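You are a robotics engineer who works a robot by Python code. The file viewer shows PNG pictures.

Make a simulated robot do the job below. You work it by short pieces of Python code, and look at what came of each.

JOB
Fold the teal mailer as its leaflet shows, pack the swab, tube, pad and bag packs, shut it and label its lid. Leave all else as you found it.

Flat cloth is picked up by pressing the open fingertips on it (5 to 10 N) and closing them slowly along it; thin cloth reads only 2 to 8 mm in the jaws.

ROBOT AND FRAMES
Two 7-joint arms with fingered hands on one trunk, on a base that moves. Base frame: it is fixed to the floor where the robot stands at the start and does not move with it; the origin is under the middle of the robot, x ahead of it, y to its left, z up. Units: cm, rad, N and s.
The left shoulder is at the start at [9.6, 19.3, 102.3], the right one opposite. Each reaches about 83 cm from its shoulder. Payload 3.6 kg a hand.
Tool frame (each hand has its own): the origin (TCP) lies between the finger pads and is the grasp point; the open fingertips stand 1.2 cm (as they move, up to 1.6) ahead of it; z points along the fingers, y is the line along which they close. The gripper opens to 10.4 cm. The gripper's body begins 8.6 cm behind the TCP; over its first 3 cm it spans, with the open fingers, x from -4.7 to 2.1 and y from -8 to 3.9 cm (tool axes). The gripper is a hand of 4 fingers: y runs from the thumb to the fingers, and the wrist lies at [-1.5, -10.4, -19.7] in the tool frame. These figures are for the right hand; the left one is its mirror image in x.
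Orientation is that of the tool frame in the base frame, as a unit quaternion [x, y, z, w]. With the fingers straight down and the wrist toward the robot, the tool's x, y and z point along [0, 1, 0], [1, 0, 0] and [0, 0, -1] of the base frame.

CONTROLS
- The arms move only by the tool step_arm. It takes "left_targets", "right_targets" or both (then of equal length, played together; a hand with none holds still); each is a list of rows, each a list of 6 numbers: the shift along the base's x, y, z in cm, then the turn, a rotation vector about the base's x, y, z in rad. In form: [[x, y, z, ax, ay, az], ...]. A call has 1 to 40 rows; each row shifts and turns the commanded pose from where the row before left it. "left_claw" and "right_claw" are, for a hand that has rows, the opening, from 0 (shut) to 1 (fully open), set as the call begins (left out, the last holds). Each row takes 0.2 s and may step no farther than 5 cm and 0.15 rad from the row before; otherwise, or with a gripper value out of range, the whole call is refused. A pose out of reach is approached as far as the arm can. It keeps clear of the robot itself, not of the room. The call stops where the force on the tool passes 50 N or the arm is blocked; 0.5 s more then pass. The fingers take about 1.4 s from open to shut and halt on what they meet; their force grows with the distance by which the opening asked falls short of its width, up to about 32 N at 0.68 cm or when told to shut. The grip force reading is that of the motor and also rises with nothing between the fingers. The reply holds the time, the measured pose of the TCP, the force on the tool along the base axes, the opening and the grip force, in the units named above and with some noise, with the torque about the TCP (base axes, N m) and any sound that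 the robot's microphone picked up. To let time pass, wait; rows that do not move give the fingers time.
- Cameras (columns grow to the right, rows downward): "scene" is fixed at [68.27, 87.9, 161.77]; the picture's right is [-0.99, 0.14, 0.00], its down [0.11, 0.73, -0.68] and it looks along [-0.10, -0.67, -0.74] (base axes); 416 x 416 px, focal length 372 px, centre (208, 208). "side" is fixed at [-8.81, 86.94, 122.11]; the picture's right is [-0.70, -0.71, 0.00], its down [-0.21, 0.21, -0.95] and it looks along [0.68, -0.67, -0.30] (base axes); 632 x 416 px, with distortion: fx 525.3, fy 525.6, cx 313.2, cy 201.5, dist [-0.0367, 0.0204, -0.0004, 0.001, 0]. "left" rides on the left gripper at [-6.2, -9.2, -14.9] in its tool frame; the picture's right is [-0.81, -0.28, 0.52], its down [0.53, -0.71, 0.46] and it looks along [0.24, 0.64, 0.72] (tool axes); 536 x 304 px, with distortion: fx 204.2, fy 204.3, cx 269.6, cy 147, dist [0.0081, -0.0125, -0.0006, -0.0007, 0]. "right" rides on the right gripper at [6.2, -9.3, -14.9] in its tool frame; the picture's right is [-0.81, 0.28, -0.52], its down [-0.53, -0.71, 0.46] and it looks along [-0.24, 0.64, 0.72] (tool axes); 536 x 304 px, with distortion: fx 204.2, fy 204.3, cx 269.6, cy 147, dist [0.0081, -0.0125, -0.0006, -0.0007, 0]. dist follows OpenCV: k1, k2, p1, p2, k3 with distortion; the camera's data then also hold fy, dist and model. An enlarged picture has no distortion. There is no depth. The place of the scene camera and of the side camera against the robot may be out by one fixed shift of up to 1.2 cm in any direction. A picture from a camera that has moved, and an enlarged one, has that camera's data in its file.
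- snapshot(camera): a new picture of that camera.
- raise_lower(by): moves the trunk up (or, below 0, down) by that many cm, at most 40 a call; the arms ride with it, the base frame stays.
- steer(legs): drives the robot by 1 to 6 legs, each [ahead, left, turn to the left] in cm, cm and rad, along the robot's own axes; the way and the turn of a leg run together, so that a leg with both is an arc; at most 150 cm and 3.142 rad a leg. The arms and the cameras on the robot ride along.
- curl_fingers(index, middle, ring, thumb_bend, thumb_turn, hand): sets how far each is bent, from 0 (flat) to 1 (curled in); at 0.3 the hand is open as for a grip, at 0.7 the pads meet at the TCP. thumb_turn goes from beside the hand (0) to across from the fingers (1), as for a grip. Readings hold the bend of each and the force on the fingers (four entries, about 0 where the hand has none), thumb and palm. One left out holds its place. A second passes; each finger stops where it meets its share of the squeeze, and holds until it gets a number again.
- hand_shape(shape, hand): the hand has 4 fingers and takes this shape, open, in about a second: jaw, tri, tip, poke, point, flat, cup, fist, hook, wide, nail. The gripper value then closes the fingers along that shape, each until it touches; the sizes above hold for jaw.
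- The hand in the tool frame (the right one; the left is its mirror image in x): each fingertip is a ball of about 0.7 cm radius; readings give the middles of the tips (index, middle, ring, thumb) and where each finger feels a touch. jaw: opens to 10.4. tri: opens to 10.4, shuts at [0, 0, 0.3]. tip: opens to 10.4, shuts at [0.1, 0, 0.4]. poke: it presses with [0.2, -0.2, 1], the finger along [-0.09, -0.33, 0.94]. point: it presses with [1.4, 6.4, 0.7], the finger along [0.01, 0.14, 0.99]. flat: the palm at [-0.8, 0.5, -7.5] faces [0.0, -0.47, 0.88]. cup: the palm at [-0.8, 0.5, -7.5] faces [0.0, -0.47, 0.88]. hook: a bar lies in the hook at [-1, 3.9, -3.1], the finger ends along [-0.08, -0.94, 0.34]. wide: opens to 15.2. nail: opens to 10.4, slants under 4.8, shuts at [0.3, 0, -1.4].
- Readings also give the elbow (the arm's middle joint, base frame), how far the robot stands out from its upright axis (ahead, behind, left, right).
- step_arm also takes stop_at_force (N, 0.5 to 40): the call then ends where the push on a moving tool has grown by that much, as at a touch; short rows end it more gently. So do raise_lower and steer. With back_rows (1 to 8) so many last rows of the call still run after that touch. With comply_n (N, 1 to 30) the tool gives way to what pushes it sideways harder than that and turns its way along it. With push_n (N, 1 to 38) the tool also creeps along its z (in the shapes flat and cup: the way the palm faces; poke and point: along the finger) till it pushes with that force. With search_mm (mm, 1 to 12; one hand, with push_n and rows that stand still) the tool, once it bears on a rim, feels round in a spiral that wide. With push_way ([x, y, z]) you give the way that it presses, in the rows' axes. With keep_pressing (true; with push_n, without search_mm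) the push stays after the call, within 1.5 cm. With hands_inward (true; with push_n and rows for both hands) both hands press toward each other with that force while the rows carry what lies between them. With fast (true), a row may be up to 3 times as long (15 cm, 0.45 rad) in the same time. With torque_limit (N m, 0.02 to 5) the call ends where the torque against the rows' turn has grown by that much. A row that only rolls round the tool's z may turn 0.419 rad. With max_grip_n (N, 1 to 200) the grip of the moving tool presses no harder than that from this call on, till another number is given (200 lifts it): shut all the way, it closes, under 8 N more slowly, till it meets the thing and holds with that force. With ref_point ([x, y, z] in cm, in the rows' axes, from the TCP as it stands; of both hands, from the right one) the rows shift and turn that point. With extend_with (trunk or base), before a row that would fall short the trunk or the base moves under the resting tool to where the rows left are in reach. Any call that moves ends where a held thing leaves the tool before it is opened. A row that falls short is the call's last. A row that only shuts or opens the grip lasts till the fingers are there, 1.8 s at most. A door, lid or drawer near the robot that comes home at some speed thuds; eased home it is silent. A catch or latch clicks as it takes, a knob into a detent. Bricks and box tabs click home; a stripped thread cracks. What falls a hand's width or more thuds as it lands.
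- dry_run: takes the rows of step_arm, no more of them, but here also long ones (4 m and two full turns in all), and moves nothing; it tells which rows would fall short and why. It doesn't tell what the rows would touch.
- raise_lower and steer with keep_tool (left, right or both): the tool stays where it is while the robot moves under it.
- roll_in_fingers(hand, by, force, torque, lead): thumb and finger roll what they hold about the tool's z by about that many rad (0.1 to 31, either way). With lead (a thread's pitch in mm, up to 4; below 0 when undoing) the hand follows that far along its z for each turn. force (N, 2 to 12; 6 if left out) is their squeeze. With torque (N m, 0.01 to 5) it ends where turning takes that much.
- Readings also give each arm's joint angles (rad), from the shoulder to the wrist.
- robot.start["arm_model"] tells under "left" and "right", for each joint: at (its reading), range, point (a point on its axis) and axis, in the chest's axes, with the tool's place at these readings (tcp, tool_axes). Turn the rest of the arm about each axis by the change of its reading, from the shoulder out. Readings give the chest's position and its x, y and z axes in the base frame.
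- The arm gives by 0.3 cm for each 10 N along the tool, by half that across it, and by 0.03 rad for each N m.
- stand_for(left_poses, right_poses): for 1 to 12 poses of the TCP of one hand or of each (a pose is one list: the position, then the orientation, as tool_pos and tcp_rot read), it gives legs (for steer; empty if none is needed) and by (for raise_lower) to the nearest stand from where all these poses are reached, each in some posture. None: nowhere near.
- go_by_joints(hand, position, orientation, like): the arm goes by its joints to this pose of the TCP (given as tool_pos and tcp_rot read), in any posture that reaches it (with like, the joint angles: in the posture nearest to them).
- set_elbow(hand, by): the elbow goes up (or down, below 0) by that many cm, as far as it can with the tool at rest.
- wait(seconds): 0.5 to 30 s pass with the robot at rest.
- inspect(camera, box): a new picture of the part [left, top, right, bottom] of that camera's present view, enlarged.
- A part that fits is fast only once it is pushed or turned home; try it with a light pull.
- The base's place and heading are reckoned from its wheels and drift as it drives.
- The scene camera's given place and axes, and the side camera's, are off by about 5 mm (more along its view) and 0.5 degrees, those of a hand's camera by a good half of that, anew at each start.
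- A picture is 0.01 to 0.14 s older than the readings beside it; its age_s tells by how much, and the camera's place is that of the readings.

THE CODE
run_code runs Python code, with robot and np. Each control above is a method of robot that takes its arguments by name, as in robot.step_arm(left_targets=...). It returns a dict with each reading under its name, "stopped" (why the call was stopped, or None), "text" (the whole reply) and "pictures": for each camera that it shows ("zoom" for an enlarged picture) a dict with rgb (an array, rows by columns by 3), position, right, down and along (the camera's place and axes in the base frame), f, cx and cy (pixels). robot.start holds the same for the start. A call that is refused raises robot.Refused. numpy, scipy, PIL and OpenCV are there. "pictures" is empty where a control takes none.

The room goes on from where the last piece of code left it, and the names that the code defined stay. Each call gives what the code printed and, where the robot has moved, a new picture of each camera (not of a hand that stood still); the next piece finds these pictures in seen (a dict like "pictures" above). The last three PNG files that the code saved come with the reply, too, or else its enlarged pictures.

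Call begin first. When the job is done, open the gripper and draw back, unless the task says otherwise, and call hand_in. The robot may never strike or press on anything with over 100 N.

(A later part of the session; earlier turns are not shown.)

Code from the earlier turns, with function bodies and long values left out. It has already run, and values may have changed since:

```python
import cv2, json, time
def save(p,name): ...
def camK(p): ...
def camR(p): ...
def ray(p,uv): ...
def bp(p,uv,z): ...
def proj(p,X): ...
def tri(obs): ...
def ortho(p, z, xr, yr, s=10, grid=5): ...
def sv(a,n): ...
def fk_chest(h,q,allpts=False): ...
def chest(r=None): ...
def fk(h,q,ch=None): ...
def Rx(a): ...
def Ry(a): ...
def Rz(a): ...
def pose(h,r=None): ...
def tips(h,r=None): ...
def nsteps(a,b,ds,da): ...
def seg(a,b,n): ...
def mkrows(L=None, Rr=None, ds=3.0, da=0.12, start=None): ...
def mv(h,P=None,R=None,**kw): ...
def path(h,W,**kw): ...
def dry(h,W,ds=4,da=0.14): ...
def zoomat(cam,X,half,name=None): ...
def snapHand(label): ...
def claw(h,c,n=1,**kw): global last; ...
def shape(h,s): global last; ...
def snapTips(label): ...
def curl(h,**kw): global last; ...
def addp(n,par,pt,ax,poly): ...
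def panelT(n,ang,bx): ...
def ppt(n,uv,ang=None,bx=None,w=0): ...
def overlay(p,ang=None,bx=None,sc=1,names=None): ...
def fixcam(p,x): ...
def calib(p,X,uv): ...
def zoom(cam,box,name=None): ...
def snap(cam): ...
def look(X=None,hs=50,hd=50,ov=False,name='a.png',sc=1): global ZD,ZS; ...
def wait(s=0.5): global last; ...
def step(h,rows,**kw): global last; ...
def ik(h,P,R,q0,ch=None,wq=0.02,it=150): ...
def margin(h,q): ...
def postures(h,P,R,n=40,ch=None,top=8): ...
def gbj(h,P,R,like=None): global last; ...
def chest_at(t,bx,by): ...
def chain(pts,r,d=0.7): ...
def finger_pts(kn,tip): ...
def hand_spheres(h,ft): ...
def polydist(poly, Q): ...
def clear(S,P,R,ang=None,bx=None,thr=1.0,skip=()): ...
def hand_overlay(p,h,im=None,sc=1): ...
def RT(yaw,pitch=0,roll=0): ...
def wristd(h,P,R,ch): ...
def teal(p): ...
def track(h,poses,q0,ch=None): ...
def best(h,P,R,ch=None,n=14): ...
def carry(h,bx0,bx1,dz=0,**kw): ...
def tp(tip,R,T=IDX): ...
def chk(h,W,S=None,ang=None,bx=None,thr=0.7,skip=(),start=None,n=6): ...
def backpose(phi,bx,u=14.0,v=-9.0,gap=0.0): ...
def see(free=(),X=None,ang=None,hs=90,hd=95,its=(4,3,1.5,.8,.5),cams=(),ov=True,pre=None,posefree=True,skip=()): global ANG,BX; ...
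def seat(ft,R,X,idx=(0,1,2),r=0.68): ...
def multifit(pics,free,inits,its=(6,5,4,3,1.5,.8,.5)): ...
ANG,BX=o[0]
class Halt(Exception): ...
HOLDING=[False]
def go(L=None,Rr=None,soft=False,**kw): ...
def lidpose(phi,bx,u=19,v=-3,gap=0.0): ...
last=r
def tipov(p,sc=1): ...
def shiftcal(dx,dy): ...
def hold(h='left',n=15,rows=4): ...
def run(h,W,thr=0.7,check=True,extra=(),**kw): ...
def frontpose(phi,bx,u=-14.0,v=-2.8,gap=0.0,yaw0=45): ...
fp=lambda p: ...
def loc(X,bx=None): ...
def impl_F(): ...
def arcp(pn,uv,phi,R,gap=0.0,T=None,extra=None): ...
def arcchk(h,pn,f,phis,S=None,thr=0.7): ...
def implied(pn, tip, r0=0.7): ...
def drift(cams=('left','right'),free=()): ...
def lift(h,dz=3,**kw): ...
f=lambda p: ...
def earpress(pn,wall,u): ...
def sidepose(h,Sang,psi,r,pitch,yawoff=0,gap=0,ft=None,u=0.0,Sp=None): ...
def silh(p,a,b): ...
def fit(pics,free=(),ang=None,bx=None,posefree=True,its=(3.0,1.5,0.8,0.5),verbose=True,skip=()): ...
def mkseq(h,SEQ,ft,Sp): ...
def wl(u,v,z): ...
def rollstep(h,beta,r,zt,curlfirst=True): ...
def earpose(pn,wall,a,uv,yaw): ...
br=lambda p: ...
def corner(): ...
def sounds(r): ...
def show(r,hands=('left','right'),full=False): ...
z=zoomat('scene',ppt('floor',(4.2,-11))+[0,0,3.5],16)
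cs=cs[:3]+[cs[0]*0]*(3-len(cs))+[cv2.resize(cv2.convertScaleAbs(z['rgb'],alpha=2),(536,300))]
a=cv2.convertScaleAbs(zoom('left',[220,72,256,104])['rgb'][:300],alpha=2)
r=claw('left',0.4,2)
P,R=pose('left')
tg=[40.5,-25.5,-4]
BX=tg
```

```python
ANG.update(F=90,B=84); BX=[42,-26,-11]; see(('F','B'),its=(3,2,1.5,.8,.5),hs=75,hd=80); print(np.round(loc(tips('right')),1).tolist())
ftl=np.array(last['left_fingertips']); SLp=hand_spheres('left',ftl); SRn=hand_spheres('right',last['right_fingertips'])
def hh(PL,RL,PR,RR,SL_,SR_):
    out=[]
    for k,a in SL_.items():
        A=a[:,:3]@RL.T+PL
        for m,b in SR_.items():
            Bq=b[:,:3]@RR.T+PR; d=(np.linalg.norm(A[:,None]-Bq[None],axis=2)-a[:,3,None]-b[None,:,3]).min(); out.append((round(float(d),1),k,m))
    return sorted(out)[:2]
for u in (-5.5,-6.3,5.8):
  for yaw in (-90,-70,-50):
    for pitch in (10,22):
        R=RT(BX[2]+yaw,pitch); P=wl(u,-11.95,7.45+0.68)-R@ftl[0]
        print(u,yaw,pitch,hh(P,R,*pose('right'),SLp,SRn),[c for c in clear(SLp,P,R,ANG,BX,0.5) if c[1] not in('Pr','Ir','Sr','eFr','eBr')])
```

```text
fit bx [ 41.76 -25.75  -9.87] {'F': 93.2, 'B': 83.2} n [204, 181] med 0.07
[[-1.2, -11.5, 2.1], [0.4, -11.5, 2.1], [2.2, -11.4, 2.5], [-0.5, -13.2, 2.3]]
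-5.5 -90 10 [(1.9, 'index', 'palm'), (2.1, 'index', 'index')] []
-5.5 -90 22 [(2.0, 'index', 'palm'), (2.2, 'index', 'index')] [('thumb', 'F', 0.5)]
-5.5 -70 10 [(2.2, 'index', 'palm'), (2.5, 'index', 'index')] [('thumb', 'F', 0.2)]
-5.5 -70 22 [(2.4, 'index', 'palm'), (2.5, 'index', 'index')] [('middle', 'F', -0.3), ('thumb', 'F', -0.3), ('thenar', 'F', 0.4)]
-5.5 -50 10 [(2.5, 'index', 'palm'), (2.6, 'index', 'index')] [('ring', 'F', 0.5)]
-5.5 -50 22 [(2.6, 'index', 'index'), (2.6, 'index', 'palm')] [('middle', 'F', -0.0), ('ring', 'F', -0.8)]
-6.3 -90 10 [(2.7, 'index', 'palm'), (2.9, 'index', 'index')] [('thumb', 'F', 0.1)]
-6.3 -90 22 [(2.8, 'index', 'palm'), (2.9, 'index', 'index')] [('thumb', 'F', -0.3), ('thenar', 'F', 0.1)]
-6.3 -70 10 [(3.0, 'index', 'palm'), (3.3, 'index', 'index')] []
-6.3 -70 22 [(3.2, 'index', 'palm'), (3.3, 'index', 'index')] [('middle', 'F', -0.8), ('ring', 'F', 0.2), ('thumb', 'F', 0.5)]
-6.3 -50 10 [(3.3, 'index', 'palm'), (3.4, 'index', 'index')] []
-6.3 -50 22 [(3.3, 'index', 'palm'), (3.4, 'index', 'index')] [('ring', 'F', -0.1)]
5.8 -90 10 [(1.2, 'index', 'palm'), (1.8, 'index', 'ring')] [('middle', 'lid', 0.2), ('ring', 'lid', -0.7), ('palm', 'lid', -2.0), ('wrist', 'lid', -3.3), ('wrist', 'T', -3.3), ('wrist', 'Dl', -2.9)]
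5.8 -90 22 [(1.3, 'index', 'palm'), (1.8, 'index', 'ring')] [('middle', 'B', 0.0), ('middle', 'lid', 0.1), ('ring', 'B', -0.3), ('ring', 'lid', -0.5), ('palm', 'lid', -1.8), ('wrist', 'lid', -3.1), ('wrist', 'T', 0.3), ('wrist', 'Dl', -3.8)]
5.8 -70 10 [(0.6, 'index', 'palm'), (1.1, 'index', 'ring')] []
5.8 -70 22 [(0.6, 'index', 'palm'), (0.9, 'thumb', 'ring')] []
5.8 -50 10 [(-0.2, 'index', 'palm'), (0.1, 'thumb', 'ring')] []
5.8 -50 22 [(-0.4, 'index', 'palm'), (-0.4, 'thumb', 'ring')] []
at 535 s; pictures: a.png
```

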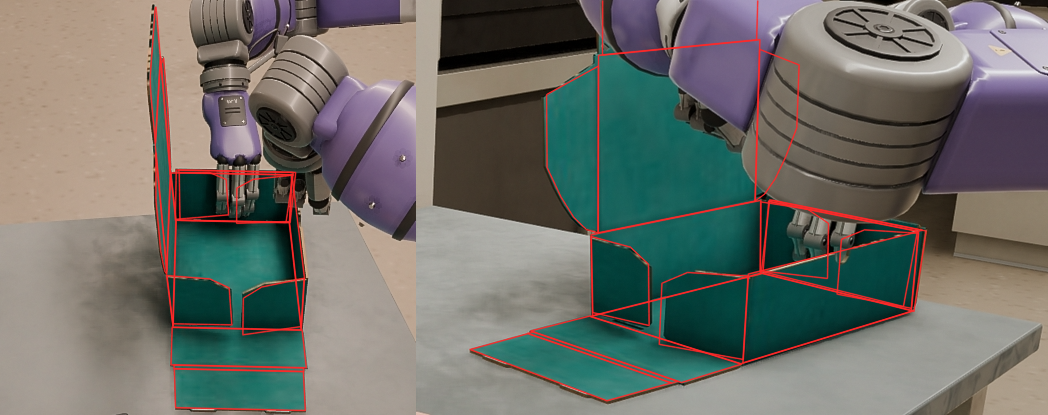

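```python
ANG['F']=90
R=RT(BX[2]-88,10); P=wl(-4.9,-12.0,7.45+0.68)-R@ftl[0]
run('left',[(P+[0,2,5],R),(P+[0,0,0.8],R)],ds=1.5,quiet=True)
for i in range(6):
    r=step('left',[[0,0,-0.15,0,0,0]]*3+[[0]*6]*2); show(r,['left']); print(np.round(loc(tips('left')[0]),2), r['right_wrist_force'])
    if r['left_wrist_force'][2]>11: break
z=zoomat('scene',ppt('floor',(0,-11))+[0,0,3.5],22); sv(np.hstack([cv2.convertScaleAbs(z['rgb'],alpha=1.8)[50:350],corner()]),'b.png')
```

```text
seg 0 {}
 seg 1 {'index-Pr': 0.5}
l pos [37.03, -28.59, 91.74] F [-0.1, 0.4, -0.3] w 4.48 ff [0.4, 0.1, 0.0, 0.0, 0.0, 0.0]
[ -4.99 -12.23   8.63] [0.1, -0.6, -1.2]
l pos [37.08, -28.54, 91.43] F [0.3, 1.6, 0.9] w 4.5 ff [1.3, 0.0, 0.0, 0.0, 0.1, 0.1]
  >> left_touch: [[-1.03, 9.23, -1.15], -, -, -]
[ -4.81 -12.15   8.37] [-0.1, -1.1, -1.1]
l pos [37.13, -28.57, 90.95] F [-1.5, 0.0, 3.1] w 4.76 ff [2.8, 0.1, 0.0, 0.1, 0.1, 0.0]
  >> left_touch: [[-1.12, 9.32, -1.56], -, -, -]
[ -4.81 -12.4    8.33] [0.4, 1.0, -3.0]
l pos [37.07, -28.54, 90.61] F [-1.6, 0.9, 4.6] w 4.84 ff [4.7, 0.0, 0.1, 0.0, 0.0, 0.1]
  >> left_touch: [[-1.08, 9.42, -1.74], -, -, -]
[ -4.94 -12.38   8.07] [0.3, 0.0, -5.0]
l pos [37.09, -28.58, 90.37] F [-1.4, 1.5, 6.6] w 4.98 ff [6.9, 0.0, 0.0, 0.0, 0.1, 0.0]
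  >> left_touch: [[-1.2, 9.51, -1.86], -, -, -]
[ -4.95 -12.43   8.19] [0.8, -0.4, -5.0]
l pos [37.08, -28.61, 89.8] F [0.1, 1.8, 7.9] w 5.29 ff [6.3, 0.0, 0.0, 0.0, 0.1, 0.1]
  >> left_touch: [[-1.2, 9.73, -2.28], -, -, -]
[ -4.92 -12.86   8.01] [0.4, -1.3, -5.9]
at 546 s; pictures: scene, left, side, b.png
```

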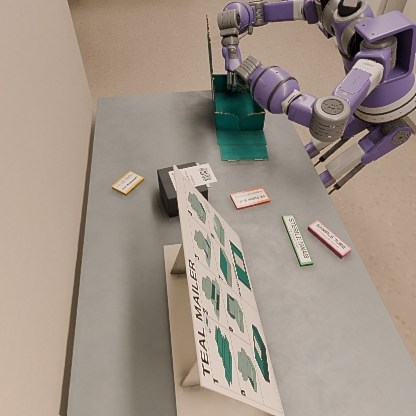

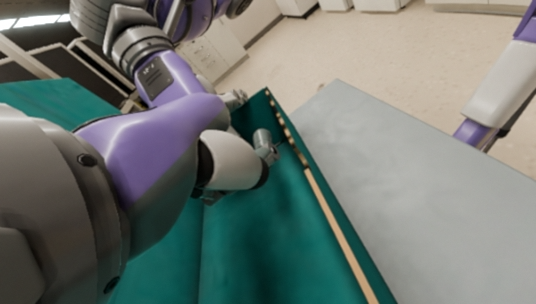

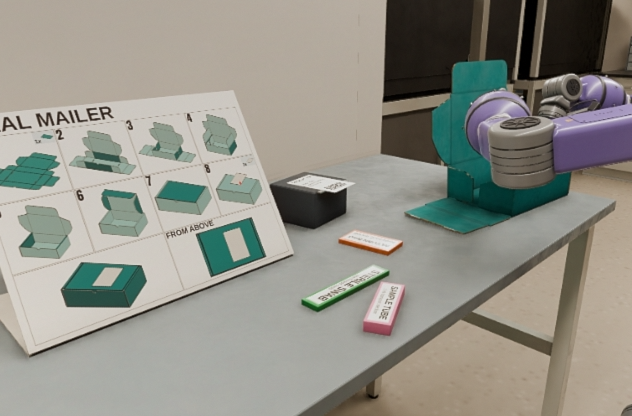

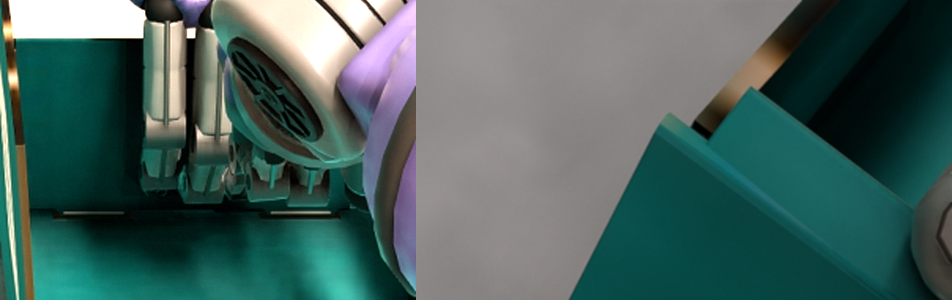

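```python
lift('left',3); P,R=pose('left'); mv('left',P+[-1,12,5],R,quiet=True)
HOLDING[0]=True; r=step('right',[[0,0,-0.1,0,0,0]]*6,stop_at_force=2.5); HOLDING[0]=False; show(r,['right'])
see(('F','B'),its=(2,1.5,.8,.5),ov=False)
def rect(p,o,e1,e2,r1,r2,s=60):
    a=np.arange(r1[0],r1[1],1/s); b=np.arange(r2[1],r2[0],-1/s); Aa,Bb=np.meshgrid(a,b)
    X=o+Aa.reshape(-1,1)*e1+Bb.reshape(-1,1)*e2; uv=proj(p,X).reshape(Aa.shape+(2,)).astype('f4')
    return cv2.remap(p['rgb'],uv[...,0],uv[...,1],cv2.INTER_CUBIC)
def wallview(p,v=-11.7,r1=(1,9),r2=(-1,9),s=60,al=2):
    im=cv2.convertScaleAbs(rect(p,wl(0,v,0),Rz(BX[2])@[1,0,0],np.array([0,0,1.]),r1,r2,s),alpha=al)
    for z in range(int(np.ceil(r2[0])),int(r2[1])+1): y=int((r2[1]-z)*s); cv2.line(im,(0,y),(14,y),(255,0,0),1); cv2.putText(im,str(z),(16,y+4),0,0.4,(255,255,0))
    return im
z=zoomat('scene',wl(4,-11.7,3.7),16); zl=snap('left'); z2=zoomat('side',wl(4,-11.7,3.7),30)
sv(np.hstack([wallview(z),wallview(z2),wallview(z,r1=(-9,-1))]),'b.png')
```

```text
STOPPED: stopped in row 6 (right hand): the force on the tool changed by as much as was asked; the commanded pose now lies on the row's line, as far along as the tool go
r pos [39.05, -38.73, 88.48] F [-0.7, 0.4, -0.3] w 1.32 ff [15.0, 5.9, 4.2, 0.1, 25.2, 0.0]
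  >> right_touch: [[0.69, 1.4, 0.29], [-1.07, 1.3, 0.32], [-2.59, 1.1, -0.09], [-0.09, 0.41, 0.07]]
   ## ["stopped in row 6 (right hand): the force on the tool changed by as much as was asked; the commanded pose now lies on the row's line, as far along as the tool got"]
fit bx [ 40.73 -25.36  -6.51] {'F': 94.8, 'B': 84.2} n [215, 154] med 0.07
at 551 s; pictures: scene, left, side, a.png, b.png
```

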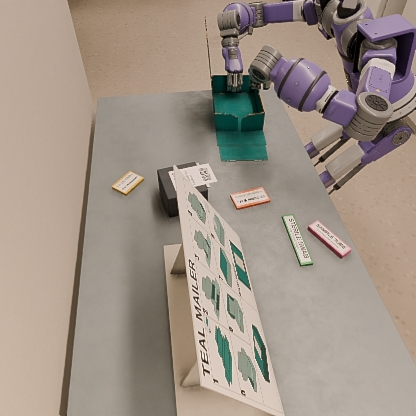

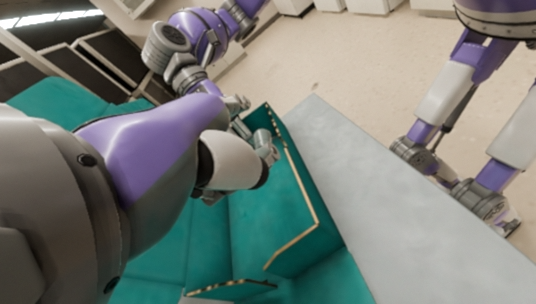

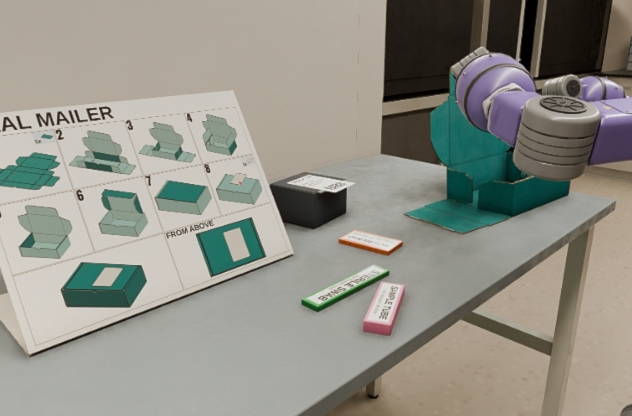

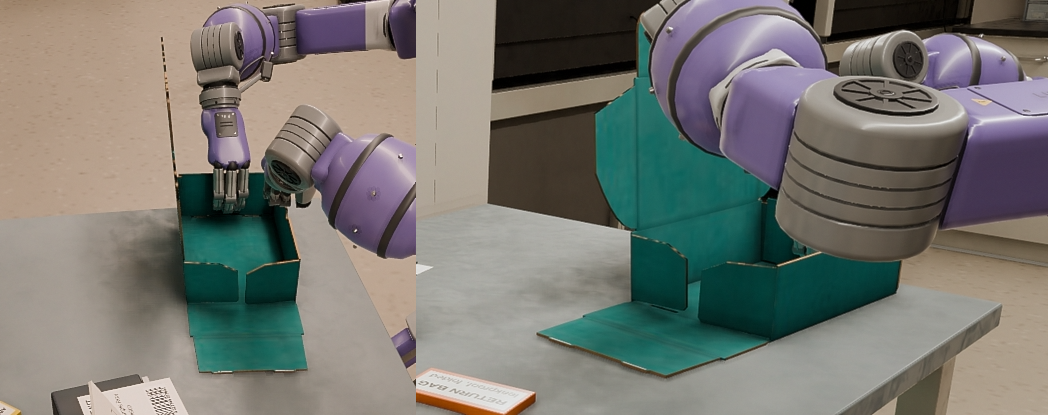

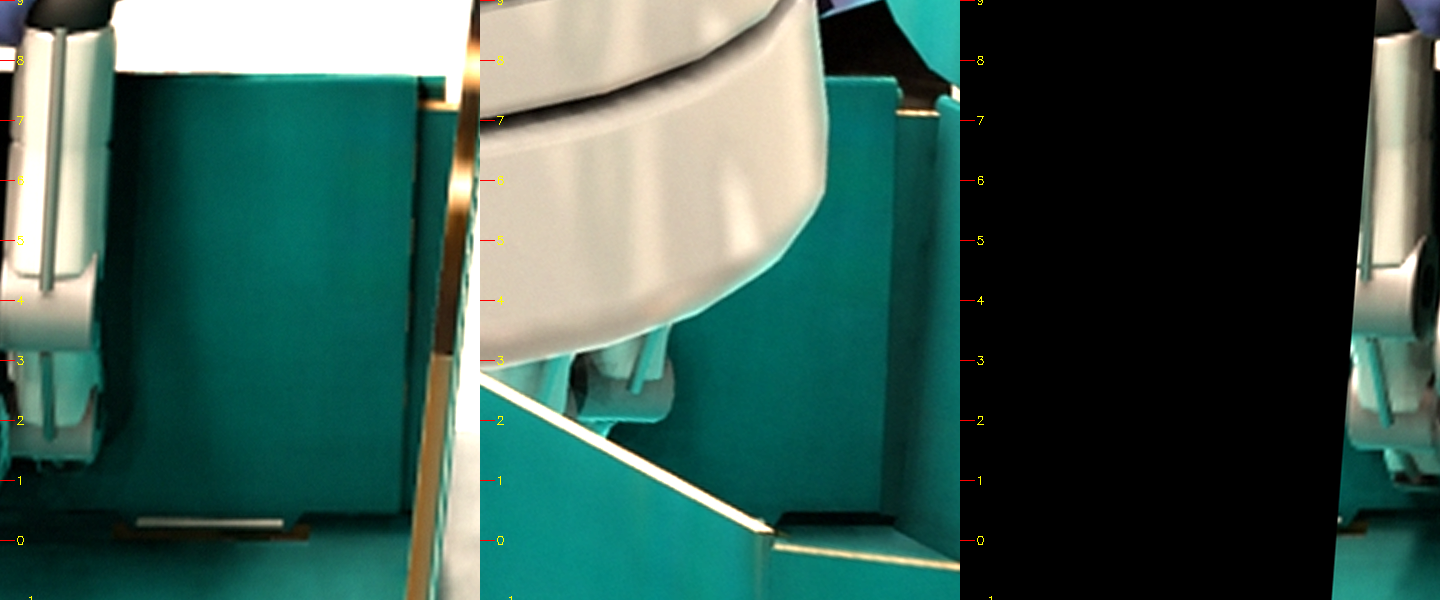

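```python
ANG['F']=90; curl('left',index=0.08); ftl=np.array(last['left_fingertips']); SLp=hand_spheres('left',ftl)
R=RT(BX[2]-95,-6); P=wl(-4.6,-11.7+0.7,2.2)-R@ftl[0]
W=[(P+Rz(BX[2])@[0,4,9],R),(P+Rz(BX[2])@[0,1.5,0],R),(P+Rz(BX[2])@[0,0.1,0],R)]
SRn=hand_spheres('right',last['right_fingertips']); print([hh(*w,*pose('right'),SLp,SRn) for w in W])
run('left',W,ds=1.5,stop_at_force=5); print(np.round(loc(tips('left')[0]),2))
r=claw('right',0.45,3); show(r); lift('right',9); show(last)
shape('right','fist'); wait(1); print(last['right_fingertips'])
see(('F','B'),its=(2,1.5,.8,.5)); z=zoomat('scene',wl(4,-11.7,3.7),16); sv(wallview(z,s=40),'b.png')
```

```text
[[(3.5, 'index', 'palm'), (3.6, 'index', 'index')], [(1.6, 'index', 'index'), (3.4, 'index', 'middle')], [(1.4, 'index', 'index'), (2.6, 'palm', 'middle')]]
 seg 0 {}
 seg 1 {}
 seg 2 {'index-Ir': -0.2, 'index-eFr': 0.5}
l pos [37.66, -27.14, 87.84] F [0.7, -0.2, 0.2] w 4.32 ff [0.0, 0.1, 0.0, 0.0, 0.0, 0.0]
[ -4.59 -10.87   2.09]
l pos [37.65, -27.13, 87.83] F [0.5, -0.2, -0.7] w 4.24 ff [0.3, 0.1, 0.0, 0.0, 0.0, 0.0]
r pos [39.07, -38.72, 88.48] F [-1.1, 0.6, 0.9] w 4.74 ff [0.0, 0.0, 0.1, 0.0, 0.0, 0.0]
  >> left_touch: [[-0.69, 9.49, -1.32], -, -, -]
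l pos [37.65, -27.13, 87.83] F [-0.5, 0.4, 0.3] w 4.72 ff [0.3, 0.1, 0.0, 0.0, 0.0, 0.0]
r pos [39.08, -38.66, 97.43] F [-0.4, 1.0, 1.3] w 4.73 ff [0.0, 0.1, 0.1, 0.0, 0.1, 0.0]
  >> left_touch: [[-0.7, 10.07, -1.93], -, -, -]
[[0.63, -0.52, -5.81], [-1.01, -0.64, -5.61], [-2.45, -1.11, -6.26], [2.04, 1.72, -2.04]]
fit bx [ 40.48 -28.75  -1.97] {'F': 89.3, 'B': 82.6} n [233, 206] med 0.07
at 567 s; pictures: scene, right, left, side, a.png, b.png
```

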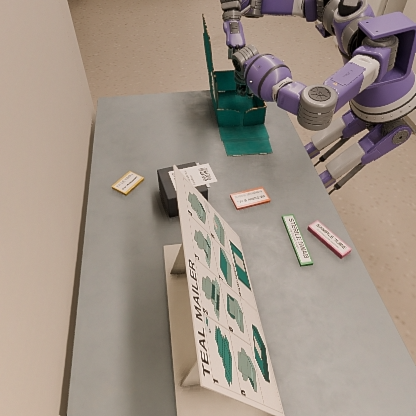

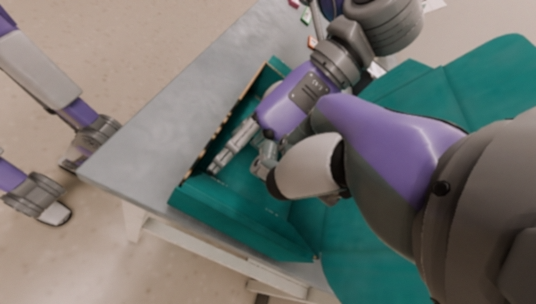

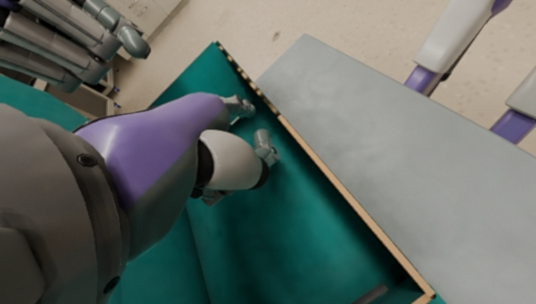

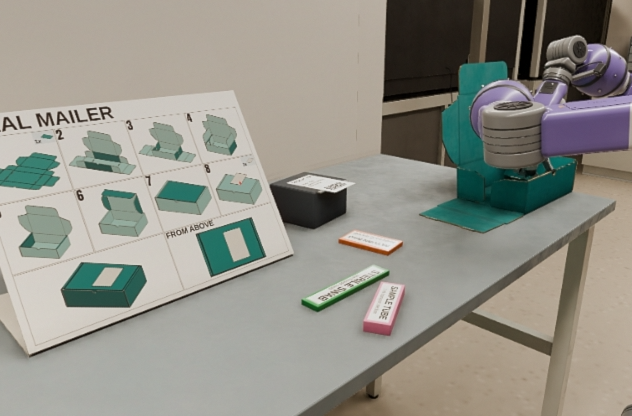

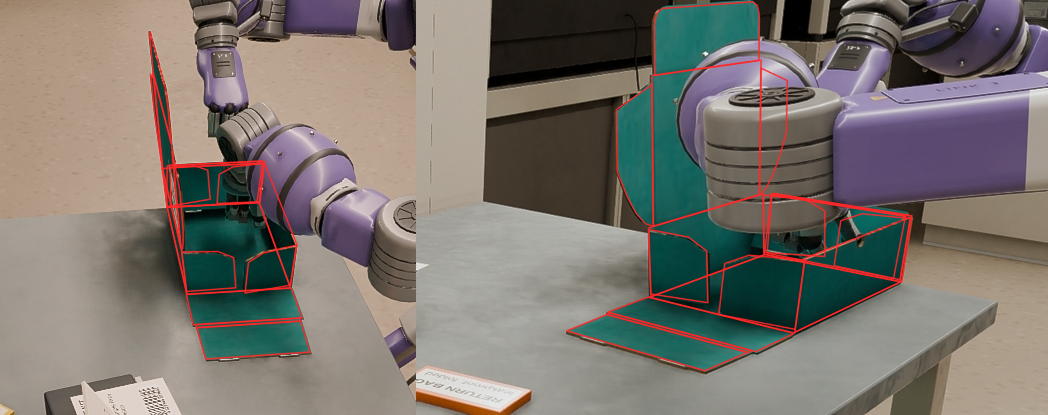

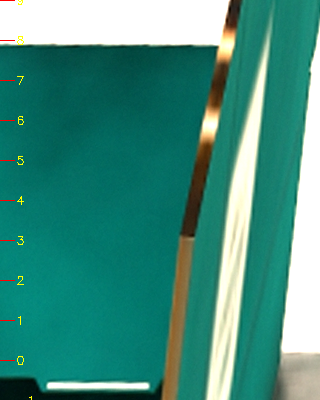

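```python
ANG.update(Pr=45,Ir=105)
FTF=np.array(last['right_fingertips']); SF=hand_spheres('right',FTF)
P,R=pose('left'); mv('left',P+[0.5,7,1],R,ds=1.5,quiet=True)
R=RT(BX[2]+90,0); P=wl(1.5,-12.7-3.6-1.0,1.6)
run('right',[(P+[0,0,9],R),(P,R)],ds=2,quiet=True)
r=mv('right',P+[0,5.0,0],R,ds=0.6,stop_at_force=5); BX[1]+=4
see(('F','B'),its=(3,2,1.5,.8,.5)); print(np.round(loc(tips('left')),1).tolist())
```

```text
seg 0 {}
 seg 1 {}
r pos [41.14, -41.09, 87.96] F [-0.3, -0.6, 0.3] w 0.0 ff [0.2, 0.3, 0.0, 0.0, 0.1, 0.1]
  >> right_touch: [-, [-1.0, 3.57, -5.46], -, -]
fit bx [ 40.57 -24.39  -2.98] {'F': 92.4, 'B': 82.4} n [256, 188] med 0.1
[[-5.1, -4.5, 3.2], [-1.8, 4.0, 8.3], [-0.2, 4.1, 8.8], [-5.1, 1.0, 4.7]]
at 573 s; pictures: scene, right, left, side, a.png
```

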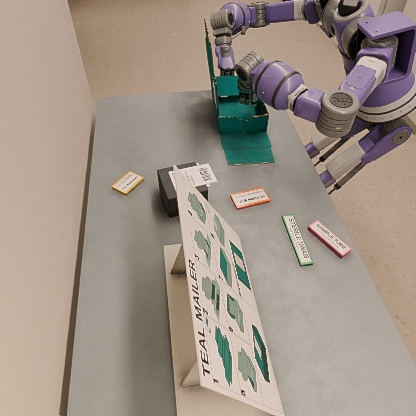

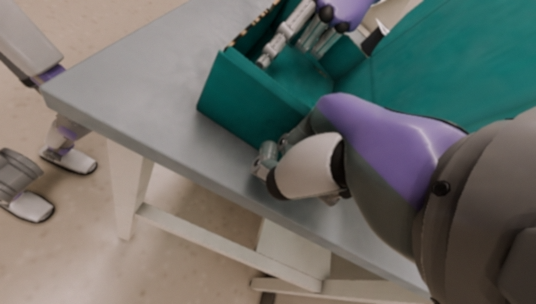

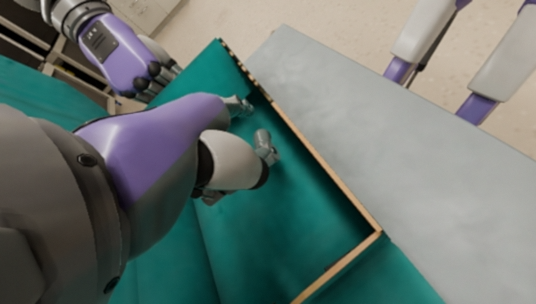

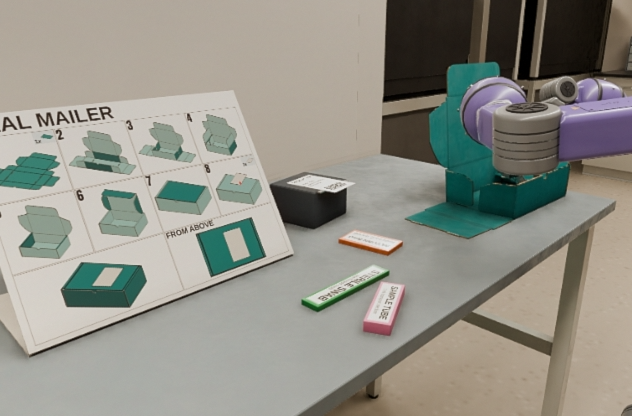

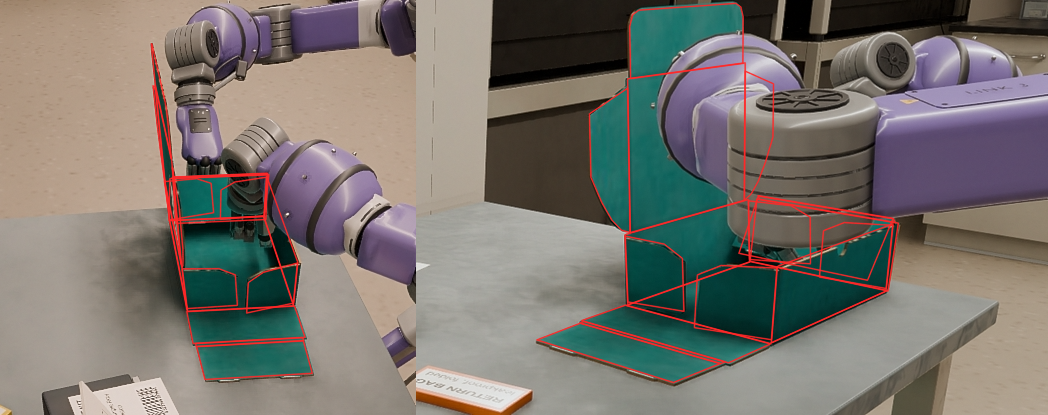

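```python
ANG.update(F=90,Pr=35,Ir=100)
P,R=pose('right'); R=RT(BX[2]+90,0); Pp=wl(0.0,-12.0-1.7,7.9-1.2)
path('right',[(P+[0,-1.5,0],R),(P+[0,-1.5,8],R),(Pp+[0,0,2],R),(Pp+[0,0,0.4],R)],ds=1.5,quiet=True)
ims=[]
for n in (6,12,18,24):
    r=step('right',[[0]*6]*5,push_n=n,push_way=[0,0,-1],keep_pressing=True); show(r,['right']); print(np.round(loc(pose('right')[0]),2))
    z=zoomat('scene',wl(4,-10,3.7),16); ims.append(wallview(z,r2=(-3,9),s=35))
    if 'click' in r['text']: break
sv(np.hstack(ims),'b.png')
```

```text
r pos [39.92, -38.11, 92.65] F [-0.7, -0.7, 3.6] w 0.0 ff [0.0, 0.1, 0.0, 0.0, 4.6, 0.0]
  >> right_touch: [-, -, -, [1.88, 1.3, -1.4]]
[  0.07 -13.73   6.29]
r pos [39.9, -37.98, 92.58] F [-1.0, 1.0, 12.3] w 0.0 ff [0.0, 0.0, 0.0, 0.0, 12.6, 0.1]
  >> right_touch: [-, -, -, [1.89, 1.31, -1.59]]
[  0.04 -13.6    6.22]
r pos [39.96, -37.89, 92.58] F [-1.6, 0.9, 17.6] w 0.0 ff [0.0, 0.0, 0.0, 0.0, 18.5, 0.0]
  >> right_touch: [-, -, -, [1.88, 1.27, -1.41]]
[  0.1  -13.51   6.22]
r pos [39.88, -37.71, 92.29] F [-1.0, 2.8, 21.2] w 0.0 ff [0.0, 0.0, 0.0, 0.0, 22.2, 0.1]
  >> right_touch: [-, -, -, [1.88, 1.11, -1.4]]
[  0.01 -13.34   5.93]
at 582 s; pictures: scene, right, side, b.png
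```

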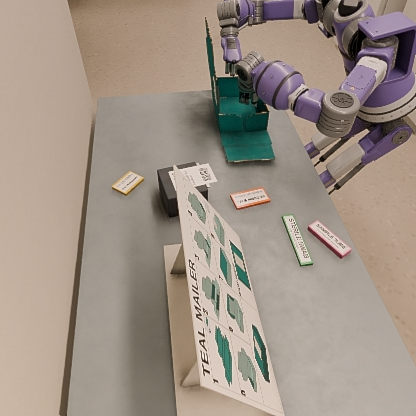

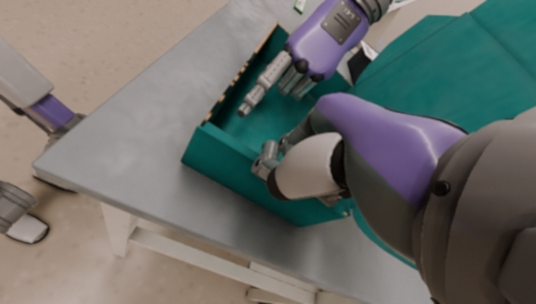

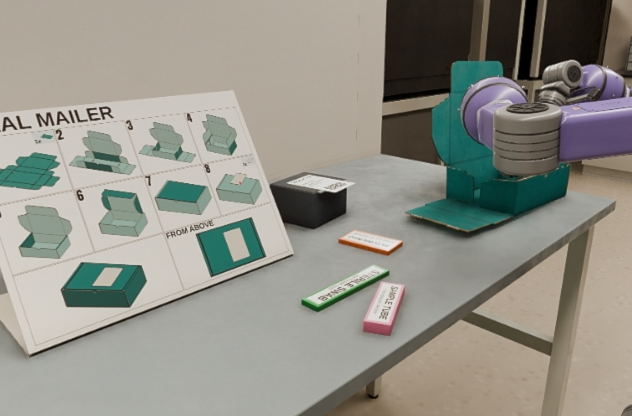

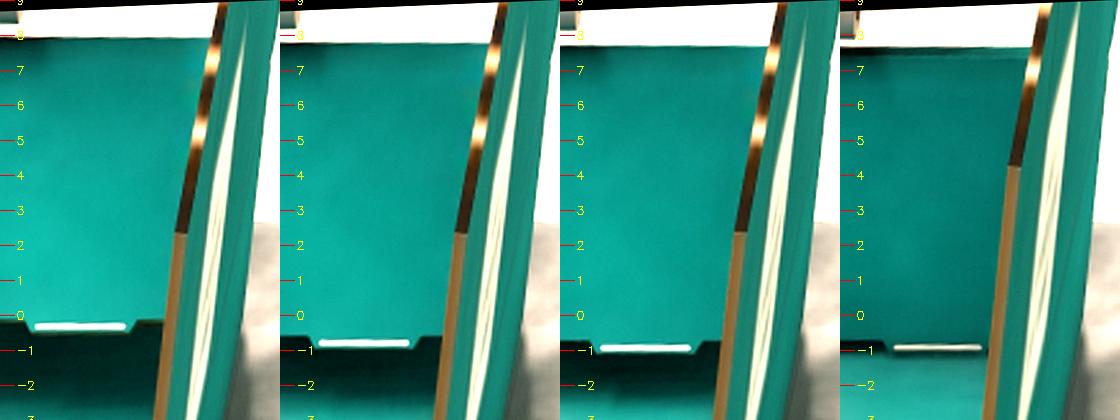

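```python
R=RT(BX[2]-92,-6); ftl=np.array(last['left_fingertips'])
W=[tp(wl(-2,-6.5,2.6),R,ftl[0]),tp(wl(-2,-8,2.3),R,ftl[0])]
print(hh(*tp(wl(-2,-11,2.3),R,ftl[0]),*pose('right'),hand_spheres('left',ftl),SF))
path('left',W,ds=1,stop_at_force=6)
for i in range(8):
    r=step('left',[list(Rz(BX[2])@[0,-0.25,0])+[0,0,0]]*2+[[0]*6]); show(r); print(np.round(loc(tips('left')[0]),2))
    if r['left_wrist_force'][1]>8 or 'click' in r['text']: break
z=zoomat('scene',wl(4,-10,3.7),16); sv(wallview(z,r2=(-3,9),s=45),'b.png')
```

```text
[(1.5, 'index', 'thumb'), (2.3, 'index', 'index')]
l pos [39.91, -23.46, 87.91] F [-0.1, 0.0, 0.9] w 4.32 ff [0.0, 0.0, 0.0, 0.1, 0.0, 0.0]
l pos [39.91, -23.91, 87.96] F [0.5, 0.1, 0.0] w 4.32 ff [0.0, 0.0, 0.0, 0.0, 0.1, 0.0]
r pos [39.92, -37.72, 92.3] F [-0.6, 2.6, 23.6] w 0.0 ff [0.0, 0.0, 0.0, 0.1, 23.4, 0.0]
  >> right_touch: [-, -, -, [1.87, 1.15, -1.4]]
[-2.01 -8.36  2.17]
l pos [40.04, -24.41, 88.03] F [-0.4, -0.4, 0.4] w 4.32 ff [0.1, 0.0, 0.0, 0.1, 0.0, 0.0]
r pos [39.92, -37.72, 92.3] F [-0.1, 2.5, 24.0] w 0.0 ff [0.2, 0.0, 0.0, 0.0, 23.3, 0.1]
  >> right_touch: [-, -, -, [1.94, 1.13, -1.41]]
[-1.86 -8.85  2.25]
l pos [39.94, -25.03, 87.97] F [-0.2, -0.7, 0.1] w 4.32 ff [0.0, 0.0, 0.0, 0.0, 0.0, 0.0]
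r pos [39.92, -37.72, 92.3] F [-0.8, 2.8, 23.4] w 0.0 ff [0.0, 0.1, 0.1, 0.0, 23.6, 0.0]
  >> right_touch: [-, -, -, [1.95, 1.23, -1.42]]
[-1.92 -9.48  2.18]
l pos [39.92, -25.47, 87.94] F [-0.4, 1.0, 0.4] w 4.28 ff [0.2, 0.1, 0.0, 0.0, 0.0, 0.0]
r pos [39.93, -37.71, 92.3] F [0.3, 2.9, 23.2] w 0.0 ff [0.1, 0.0, 0.1, 0.0, 23.4, 0.0]
  >> right_touch: [-, -, -, [1.97, 1.18, -1.42]]
[-1.88 -9.85  2.05]
l pos [39.9, -25.86, 88.16] F [-2.2, 6.7, 3.5] w 4.14 ff [7.6, 0.0, 0.0, 0.1, 0.1, 0.0]
r pos [39.93, -37.7, 92.33] F [1.1, 0.9, 23.6] w 0.0 ff [0.1, 0.0, 0.0, 0.0, 23.7, 0.1]
  >> left_touch: [[-0.62, 9.2, -1.06], -, -, -]
  >> right_touch: [-, -, -, [1.9, 1.11, -1.32]]
[ -2.04 -10.01   2.29]
l pos [39.93, -26.27, 88.21] F [-1.5, 8.6, 4.5] w 3.96 ff [9.0, 0.1, 0.0, 0.0, 0.0, 0.1]
r pos [39.98, -37.82, 92.31] F [0.6, 1.0, 24.0] w 0.0 ff [0.0, 0.1, 0.0, 0.0, 23.3, 0.0]
  >> left_touch: [[-0.52, 8.99, -0.88], -, -, -]
  >> right_touch: [-, -, -, [1.91, 1.16, -1.27]]
[ -1.77 -10.25   2.24]
at 590 s; pictures: scene, left, side, b.png
```

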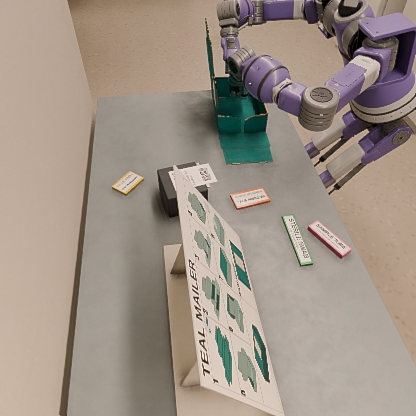

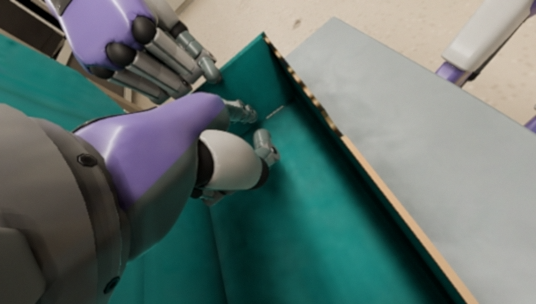

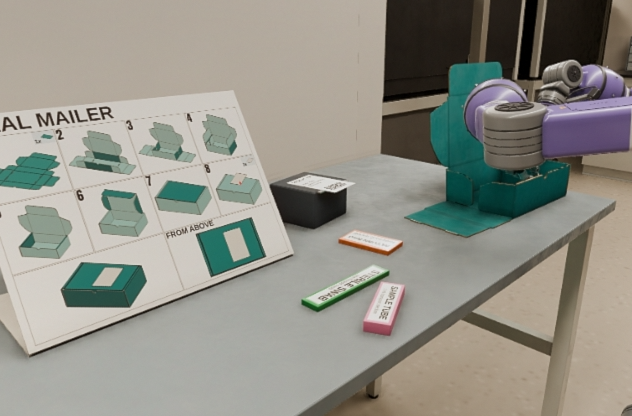

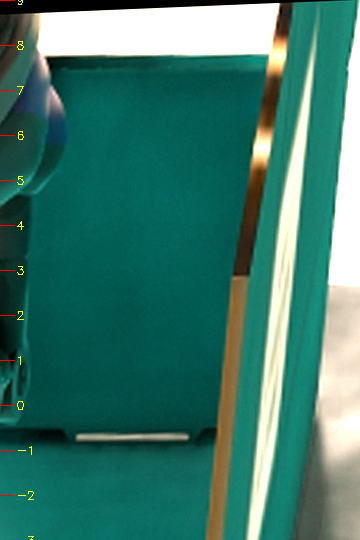

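```python
r=step('right',[[0]*6]*5,push_n=12,push_way=[0,0,-1],keep_pressing=True); show(r); print(np.round(loc(tips('left')[0]),2))
for i in range(5):
    if last['left_wrist_force'][1]>7 or 'click' in r['text']: break
    r=step('left',[list(Rz(BX[2])@[0,-0.2,0])+[0,0,0]]*2+[[0]*6]); show(r); print(np.round(loc(tips('left')[0]),2))
z=zoomat('scene',wl(4,-10,3.7),16); sv(wallview(z,r2=(-3,9),s=45),'b.png')
```

```text
l pos [39.99, -26.32, 88.12] F [-0.6, 5.0, 3.2] w 4.03 ff [1.6, 0.1, 0.1, 0.0, 0.0, 0.0]
r pos [39.97, -37.8, 92.63] F [0.7, 1.4, 11.3] w 0.0 ff [0.0, 0.0, 0.1, 0.0, 11.4, 0.0]
  >> left_touch: [[-0.54, 9.16, -1.0], -, -, -]
  >> right_touch: [-, -, -, [1.86, 0.87, -1.16]]
[ -1.71 -10.36   2.05]
l pos [39.92, -26.77, 88.01] F [-1.0, 5.4, 3.7] w 3.9 ff [6.0, 0.1, 0.0, 0.0, 0.1, 0.0]
r pos [40.01, -38.15, 92.5] F [0.1, -4.6, 10.8] w 0.0 ff [0.0, 0.0, 0.1, 0.0, 11.2, 0.0]
  >> left_touch: [[-0.47, 8.98, -0.76], -, -, -]
  >> right_touch: [-, -, -, [1.89, 0.8, -1.32]]
[ -1.73 -10.64   1.81]
l pos [39.95, -27.17, 88.04] F [0.3, 6.6, 2.9] w 3.87 ff [6.5, 0.0, 0.0, 0.1, 0.0, 0.0]
r pos [40.02, -38.05, 92.42] F [-1.1, -3.0, 11.0] w 0.0 ff [0.0, 0.0, 0.0, 0.1, 10.5, 0.0]
  >> left_touch: [[-0.34, 8.92, -0.82], -, -, -]
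  >> right_touch: [-, -, -, [1.88, 0.59, -1.3]]
[ -1.65 -10.82   1.88]
l pos [39.85, -27.66, 88.12] F [0.7, 5.6, 3.2] w 3.86 ff [6.6, 0.0, 0.0, 0.1, 0.1, 0.1]
r pos [39.86, -38.03, 92.36] F [-0.5, -2.8, 12.2] w 0.0 ff [0.1, 0.0, 0.0, 0.1, 11.6, 0.0]
  >> left_touch: [[-0.42, 8.95, -0.68], -, -, -]
  >> right_touch: [-, -, -, [1.84, 0.3, -1.34]]
[ -1.62 -11.32   1.84]
l pos [39.84, -28.06, 87.99] F [0.0, 6.4, 4.6] w 3.7 ff [6.6, 0.0, 0.0, 0.0, 0.0, 0.0]
r pos [39.85, -38.01, 92.33] F [-0.1, -2.5, 12.6] w 0.0 ff [0.0, 0.0, 0.1, 0.0, 11.0, 0.0]
  >> left_touch: [[-0.34, 8.69, -0.59], -, -, -]
  >> right_touch: [-, -, -, [1.93, 0.14, -1.53]]
[ -1.61 -11.68   1.59]
l pos [39.93, -28.41, 88.12] F [-0.6, 7.3, 4.2] w 3.54 ff [7.4, 0.1, 0.1, 0.1, 0.1, 0.0]
r pos [39.84, -38.0, 92.32] F [0.3, -3.2, 11.1] w 0.0 ff [0.0, 0.1, 0.1, 0.1, 11.0, 0.1]
  >> left_touch: [[-0.37, 8.38, -0.44], -, -, -]
  >> right_touch: [-, -, -, [1.77, 0.01, -1.48]]
[ -1.53 -11.78   1.73]
at 597 s; pictures: scene, left, side, b.png
```

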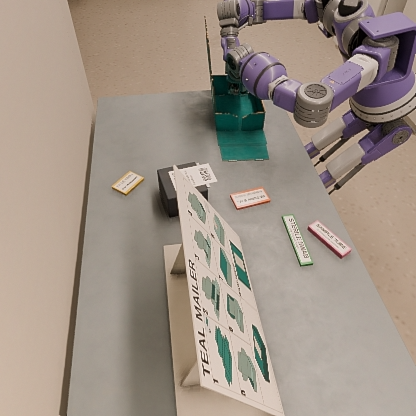

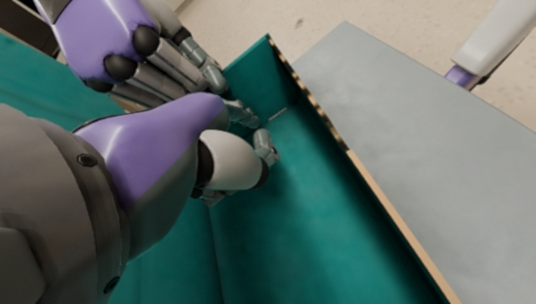

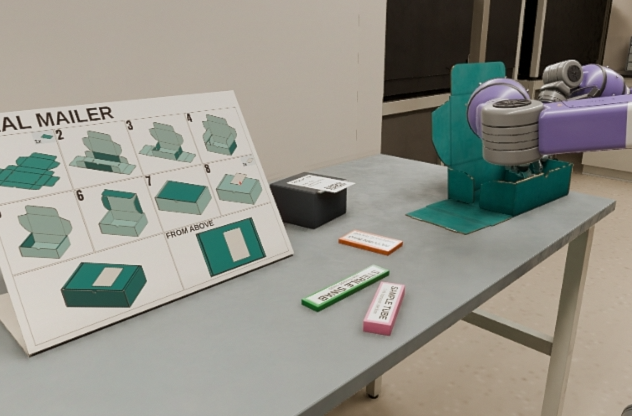

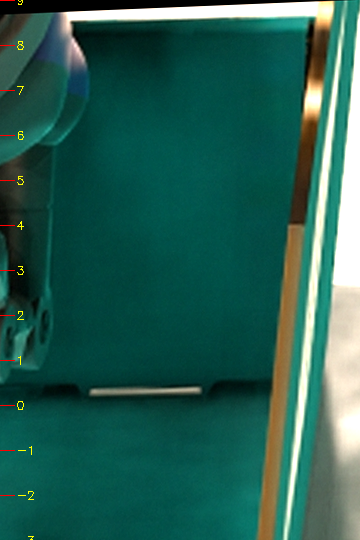

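```python
P,R=pose('left'); path('left',[(P+[0,5,1.5],R),(P+[0,9,10],R)],ds=1.5,quiet=True)
lift('right',8); show(last); shape('right','jaw'); claw('right',0.7,3)
BX[1]-=1.6; ANG.update(Pr=70,Ir=85); see(('F','B'),its=(3,2,1.5,.8,.5)); z=zoomat('scene',wl(4,-10,3.7),16); sv(wallview(z,r2=(-3,9),s=45),'b.png')
```

```text
l pos [39.93, -19.6, 97.99] F [-0.3, -0.4, -0.6] w 3.97 ff [0.0, 0.0, 0.0, 0.0, 0.1, 0.1]
r pos [39.97, -38.02, 99.49] F [-0.3, -0.7, 0.6] w 0.0 ff [0.0, 0.0, 0.0, 0.0, 0.1, 0.0]
fit bx [ 40.9  -26.05  -4.93] {'F': 93.0, 'B': 83.0} n [242, 215] med 0.08
at 604 s; pictures: scene, right, left, side, a.png, b.png
```

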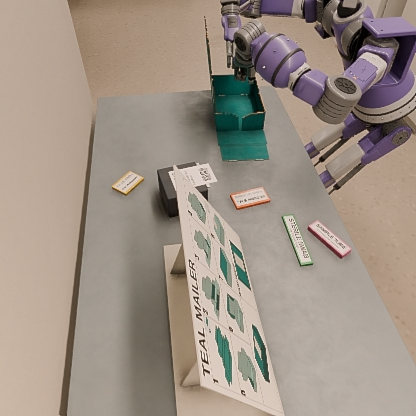

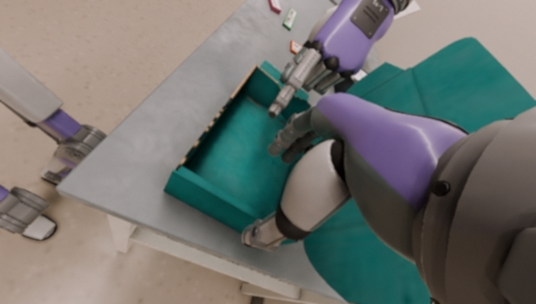

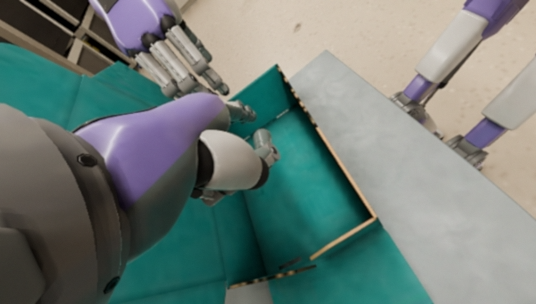

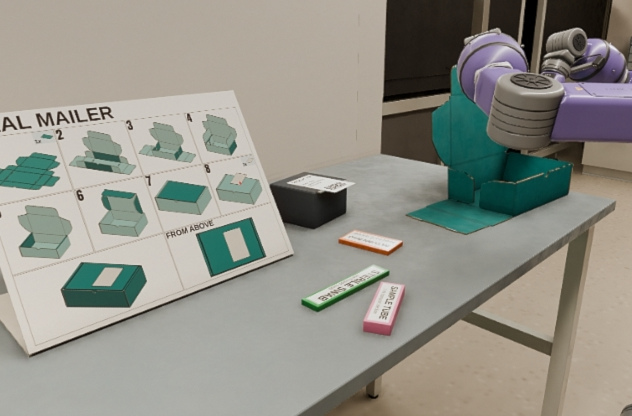

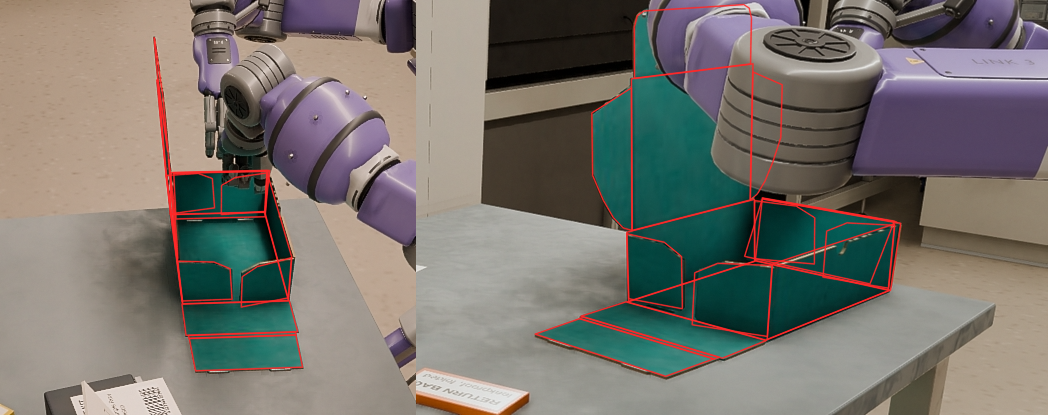

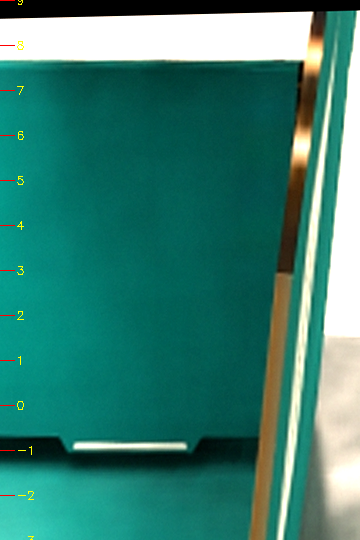

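```python
ANG['F']=90; P,R=pose('left'); mv('left',P+[0,7,2],R,quiet=True)
R=RT(BX[2]+90,0); P=wl(-0.8,-11.7,2.7); claw('right',0.55,2)
run('right',[(P+[0,0,9],R),(P,R)],ds=1.5,stop_at_force=5)
r=claw('right',0.0,1); show(r); r=wait(0.8); show(r,['right'])
see(('F','B'),its=(3,2,1.5,.8,.5),ov=False); z=zoomat('scene',wl(4,-10,3.7),16); sv(wallview(z,r2=(-3,9),s=45),'a.png')
```

```text
seg 0 {}
 seg 1 {'index-Ir': 0.1, 'middle-Ir': 0.1, 'ring-Ir': 0.3}
r pos [39.12, -37.58, 89.17] F [0.3, 0.6, 0.6] w 5.67 ff [0.1, 0.0, 0.0, 0.0, 0.1, 0.1]
l pos [39.81, -12.49, 100.13] F [-0.2, -0.2, -1.1] w 3.97 ff [0.0, 0.1, 0.0, 0.1, 0.0, 0.0]
r pos [39.12, -37.56, 89.2] F [0.1, 0.2, -0.1] w 1.65 ff [0.1, 0.0, 0.6, 0.1, 0.3, 0.0]
  >> right_touch: [-, -, [-2.68, 0.36, 0.14], -]
r pos [39.11, -37.56, 89.18] F [0.9, 0.6, 0.2] w 0.77 ff [15.9, 10.1, 1.4, 0.1, 27.1, 0.0]
  >> right_touch: [[1.05, 0.31, 0.18], [-1.31, 0.22, 0.3], [-2.67, 0.18, -0.09], [0.15, -0.67, 0.14]]
fit bx [ 41.8  -25.96  -6.36] {'F': 90.4, 'B': 83.9} n [294, 178] med 0.08
at 614 s; pictures: scene, right, left, side, a.png
```

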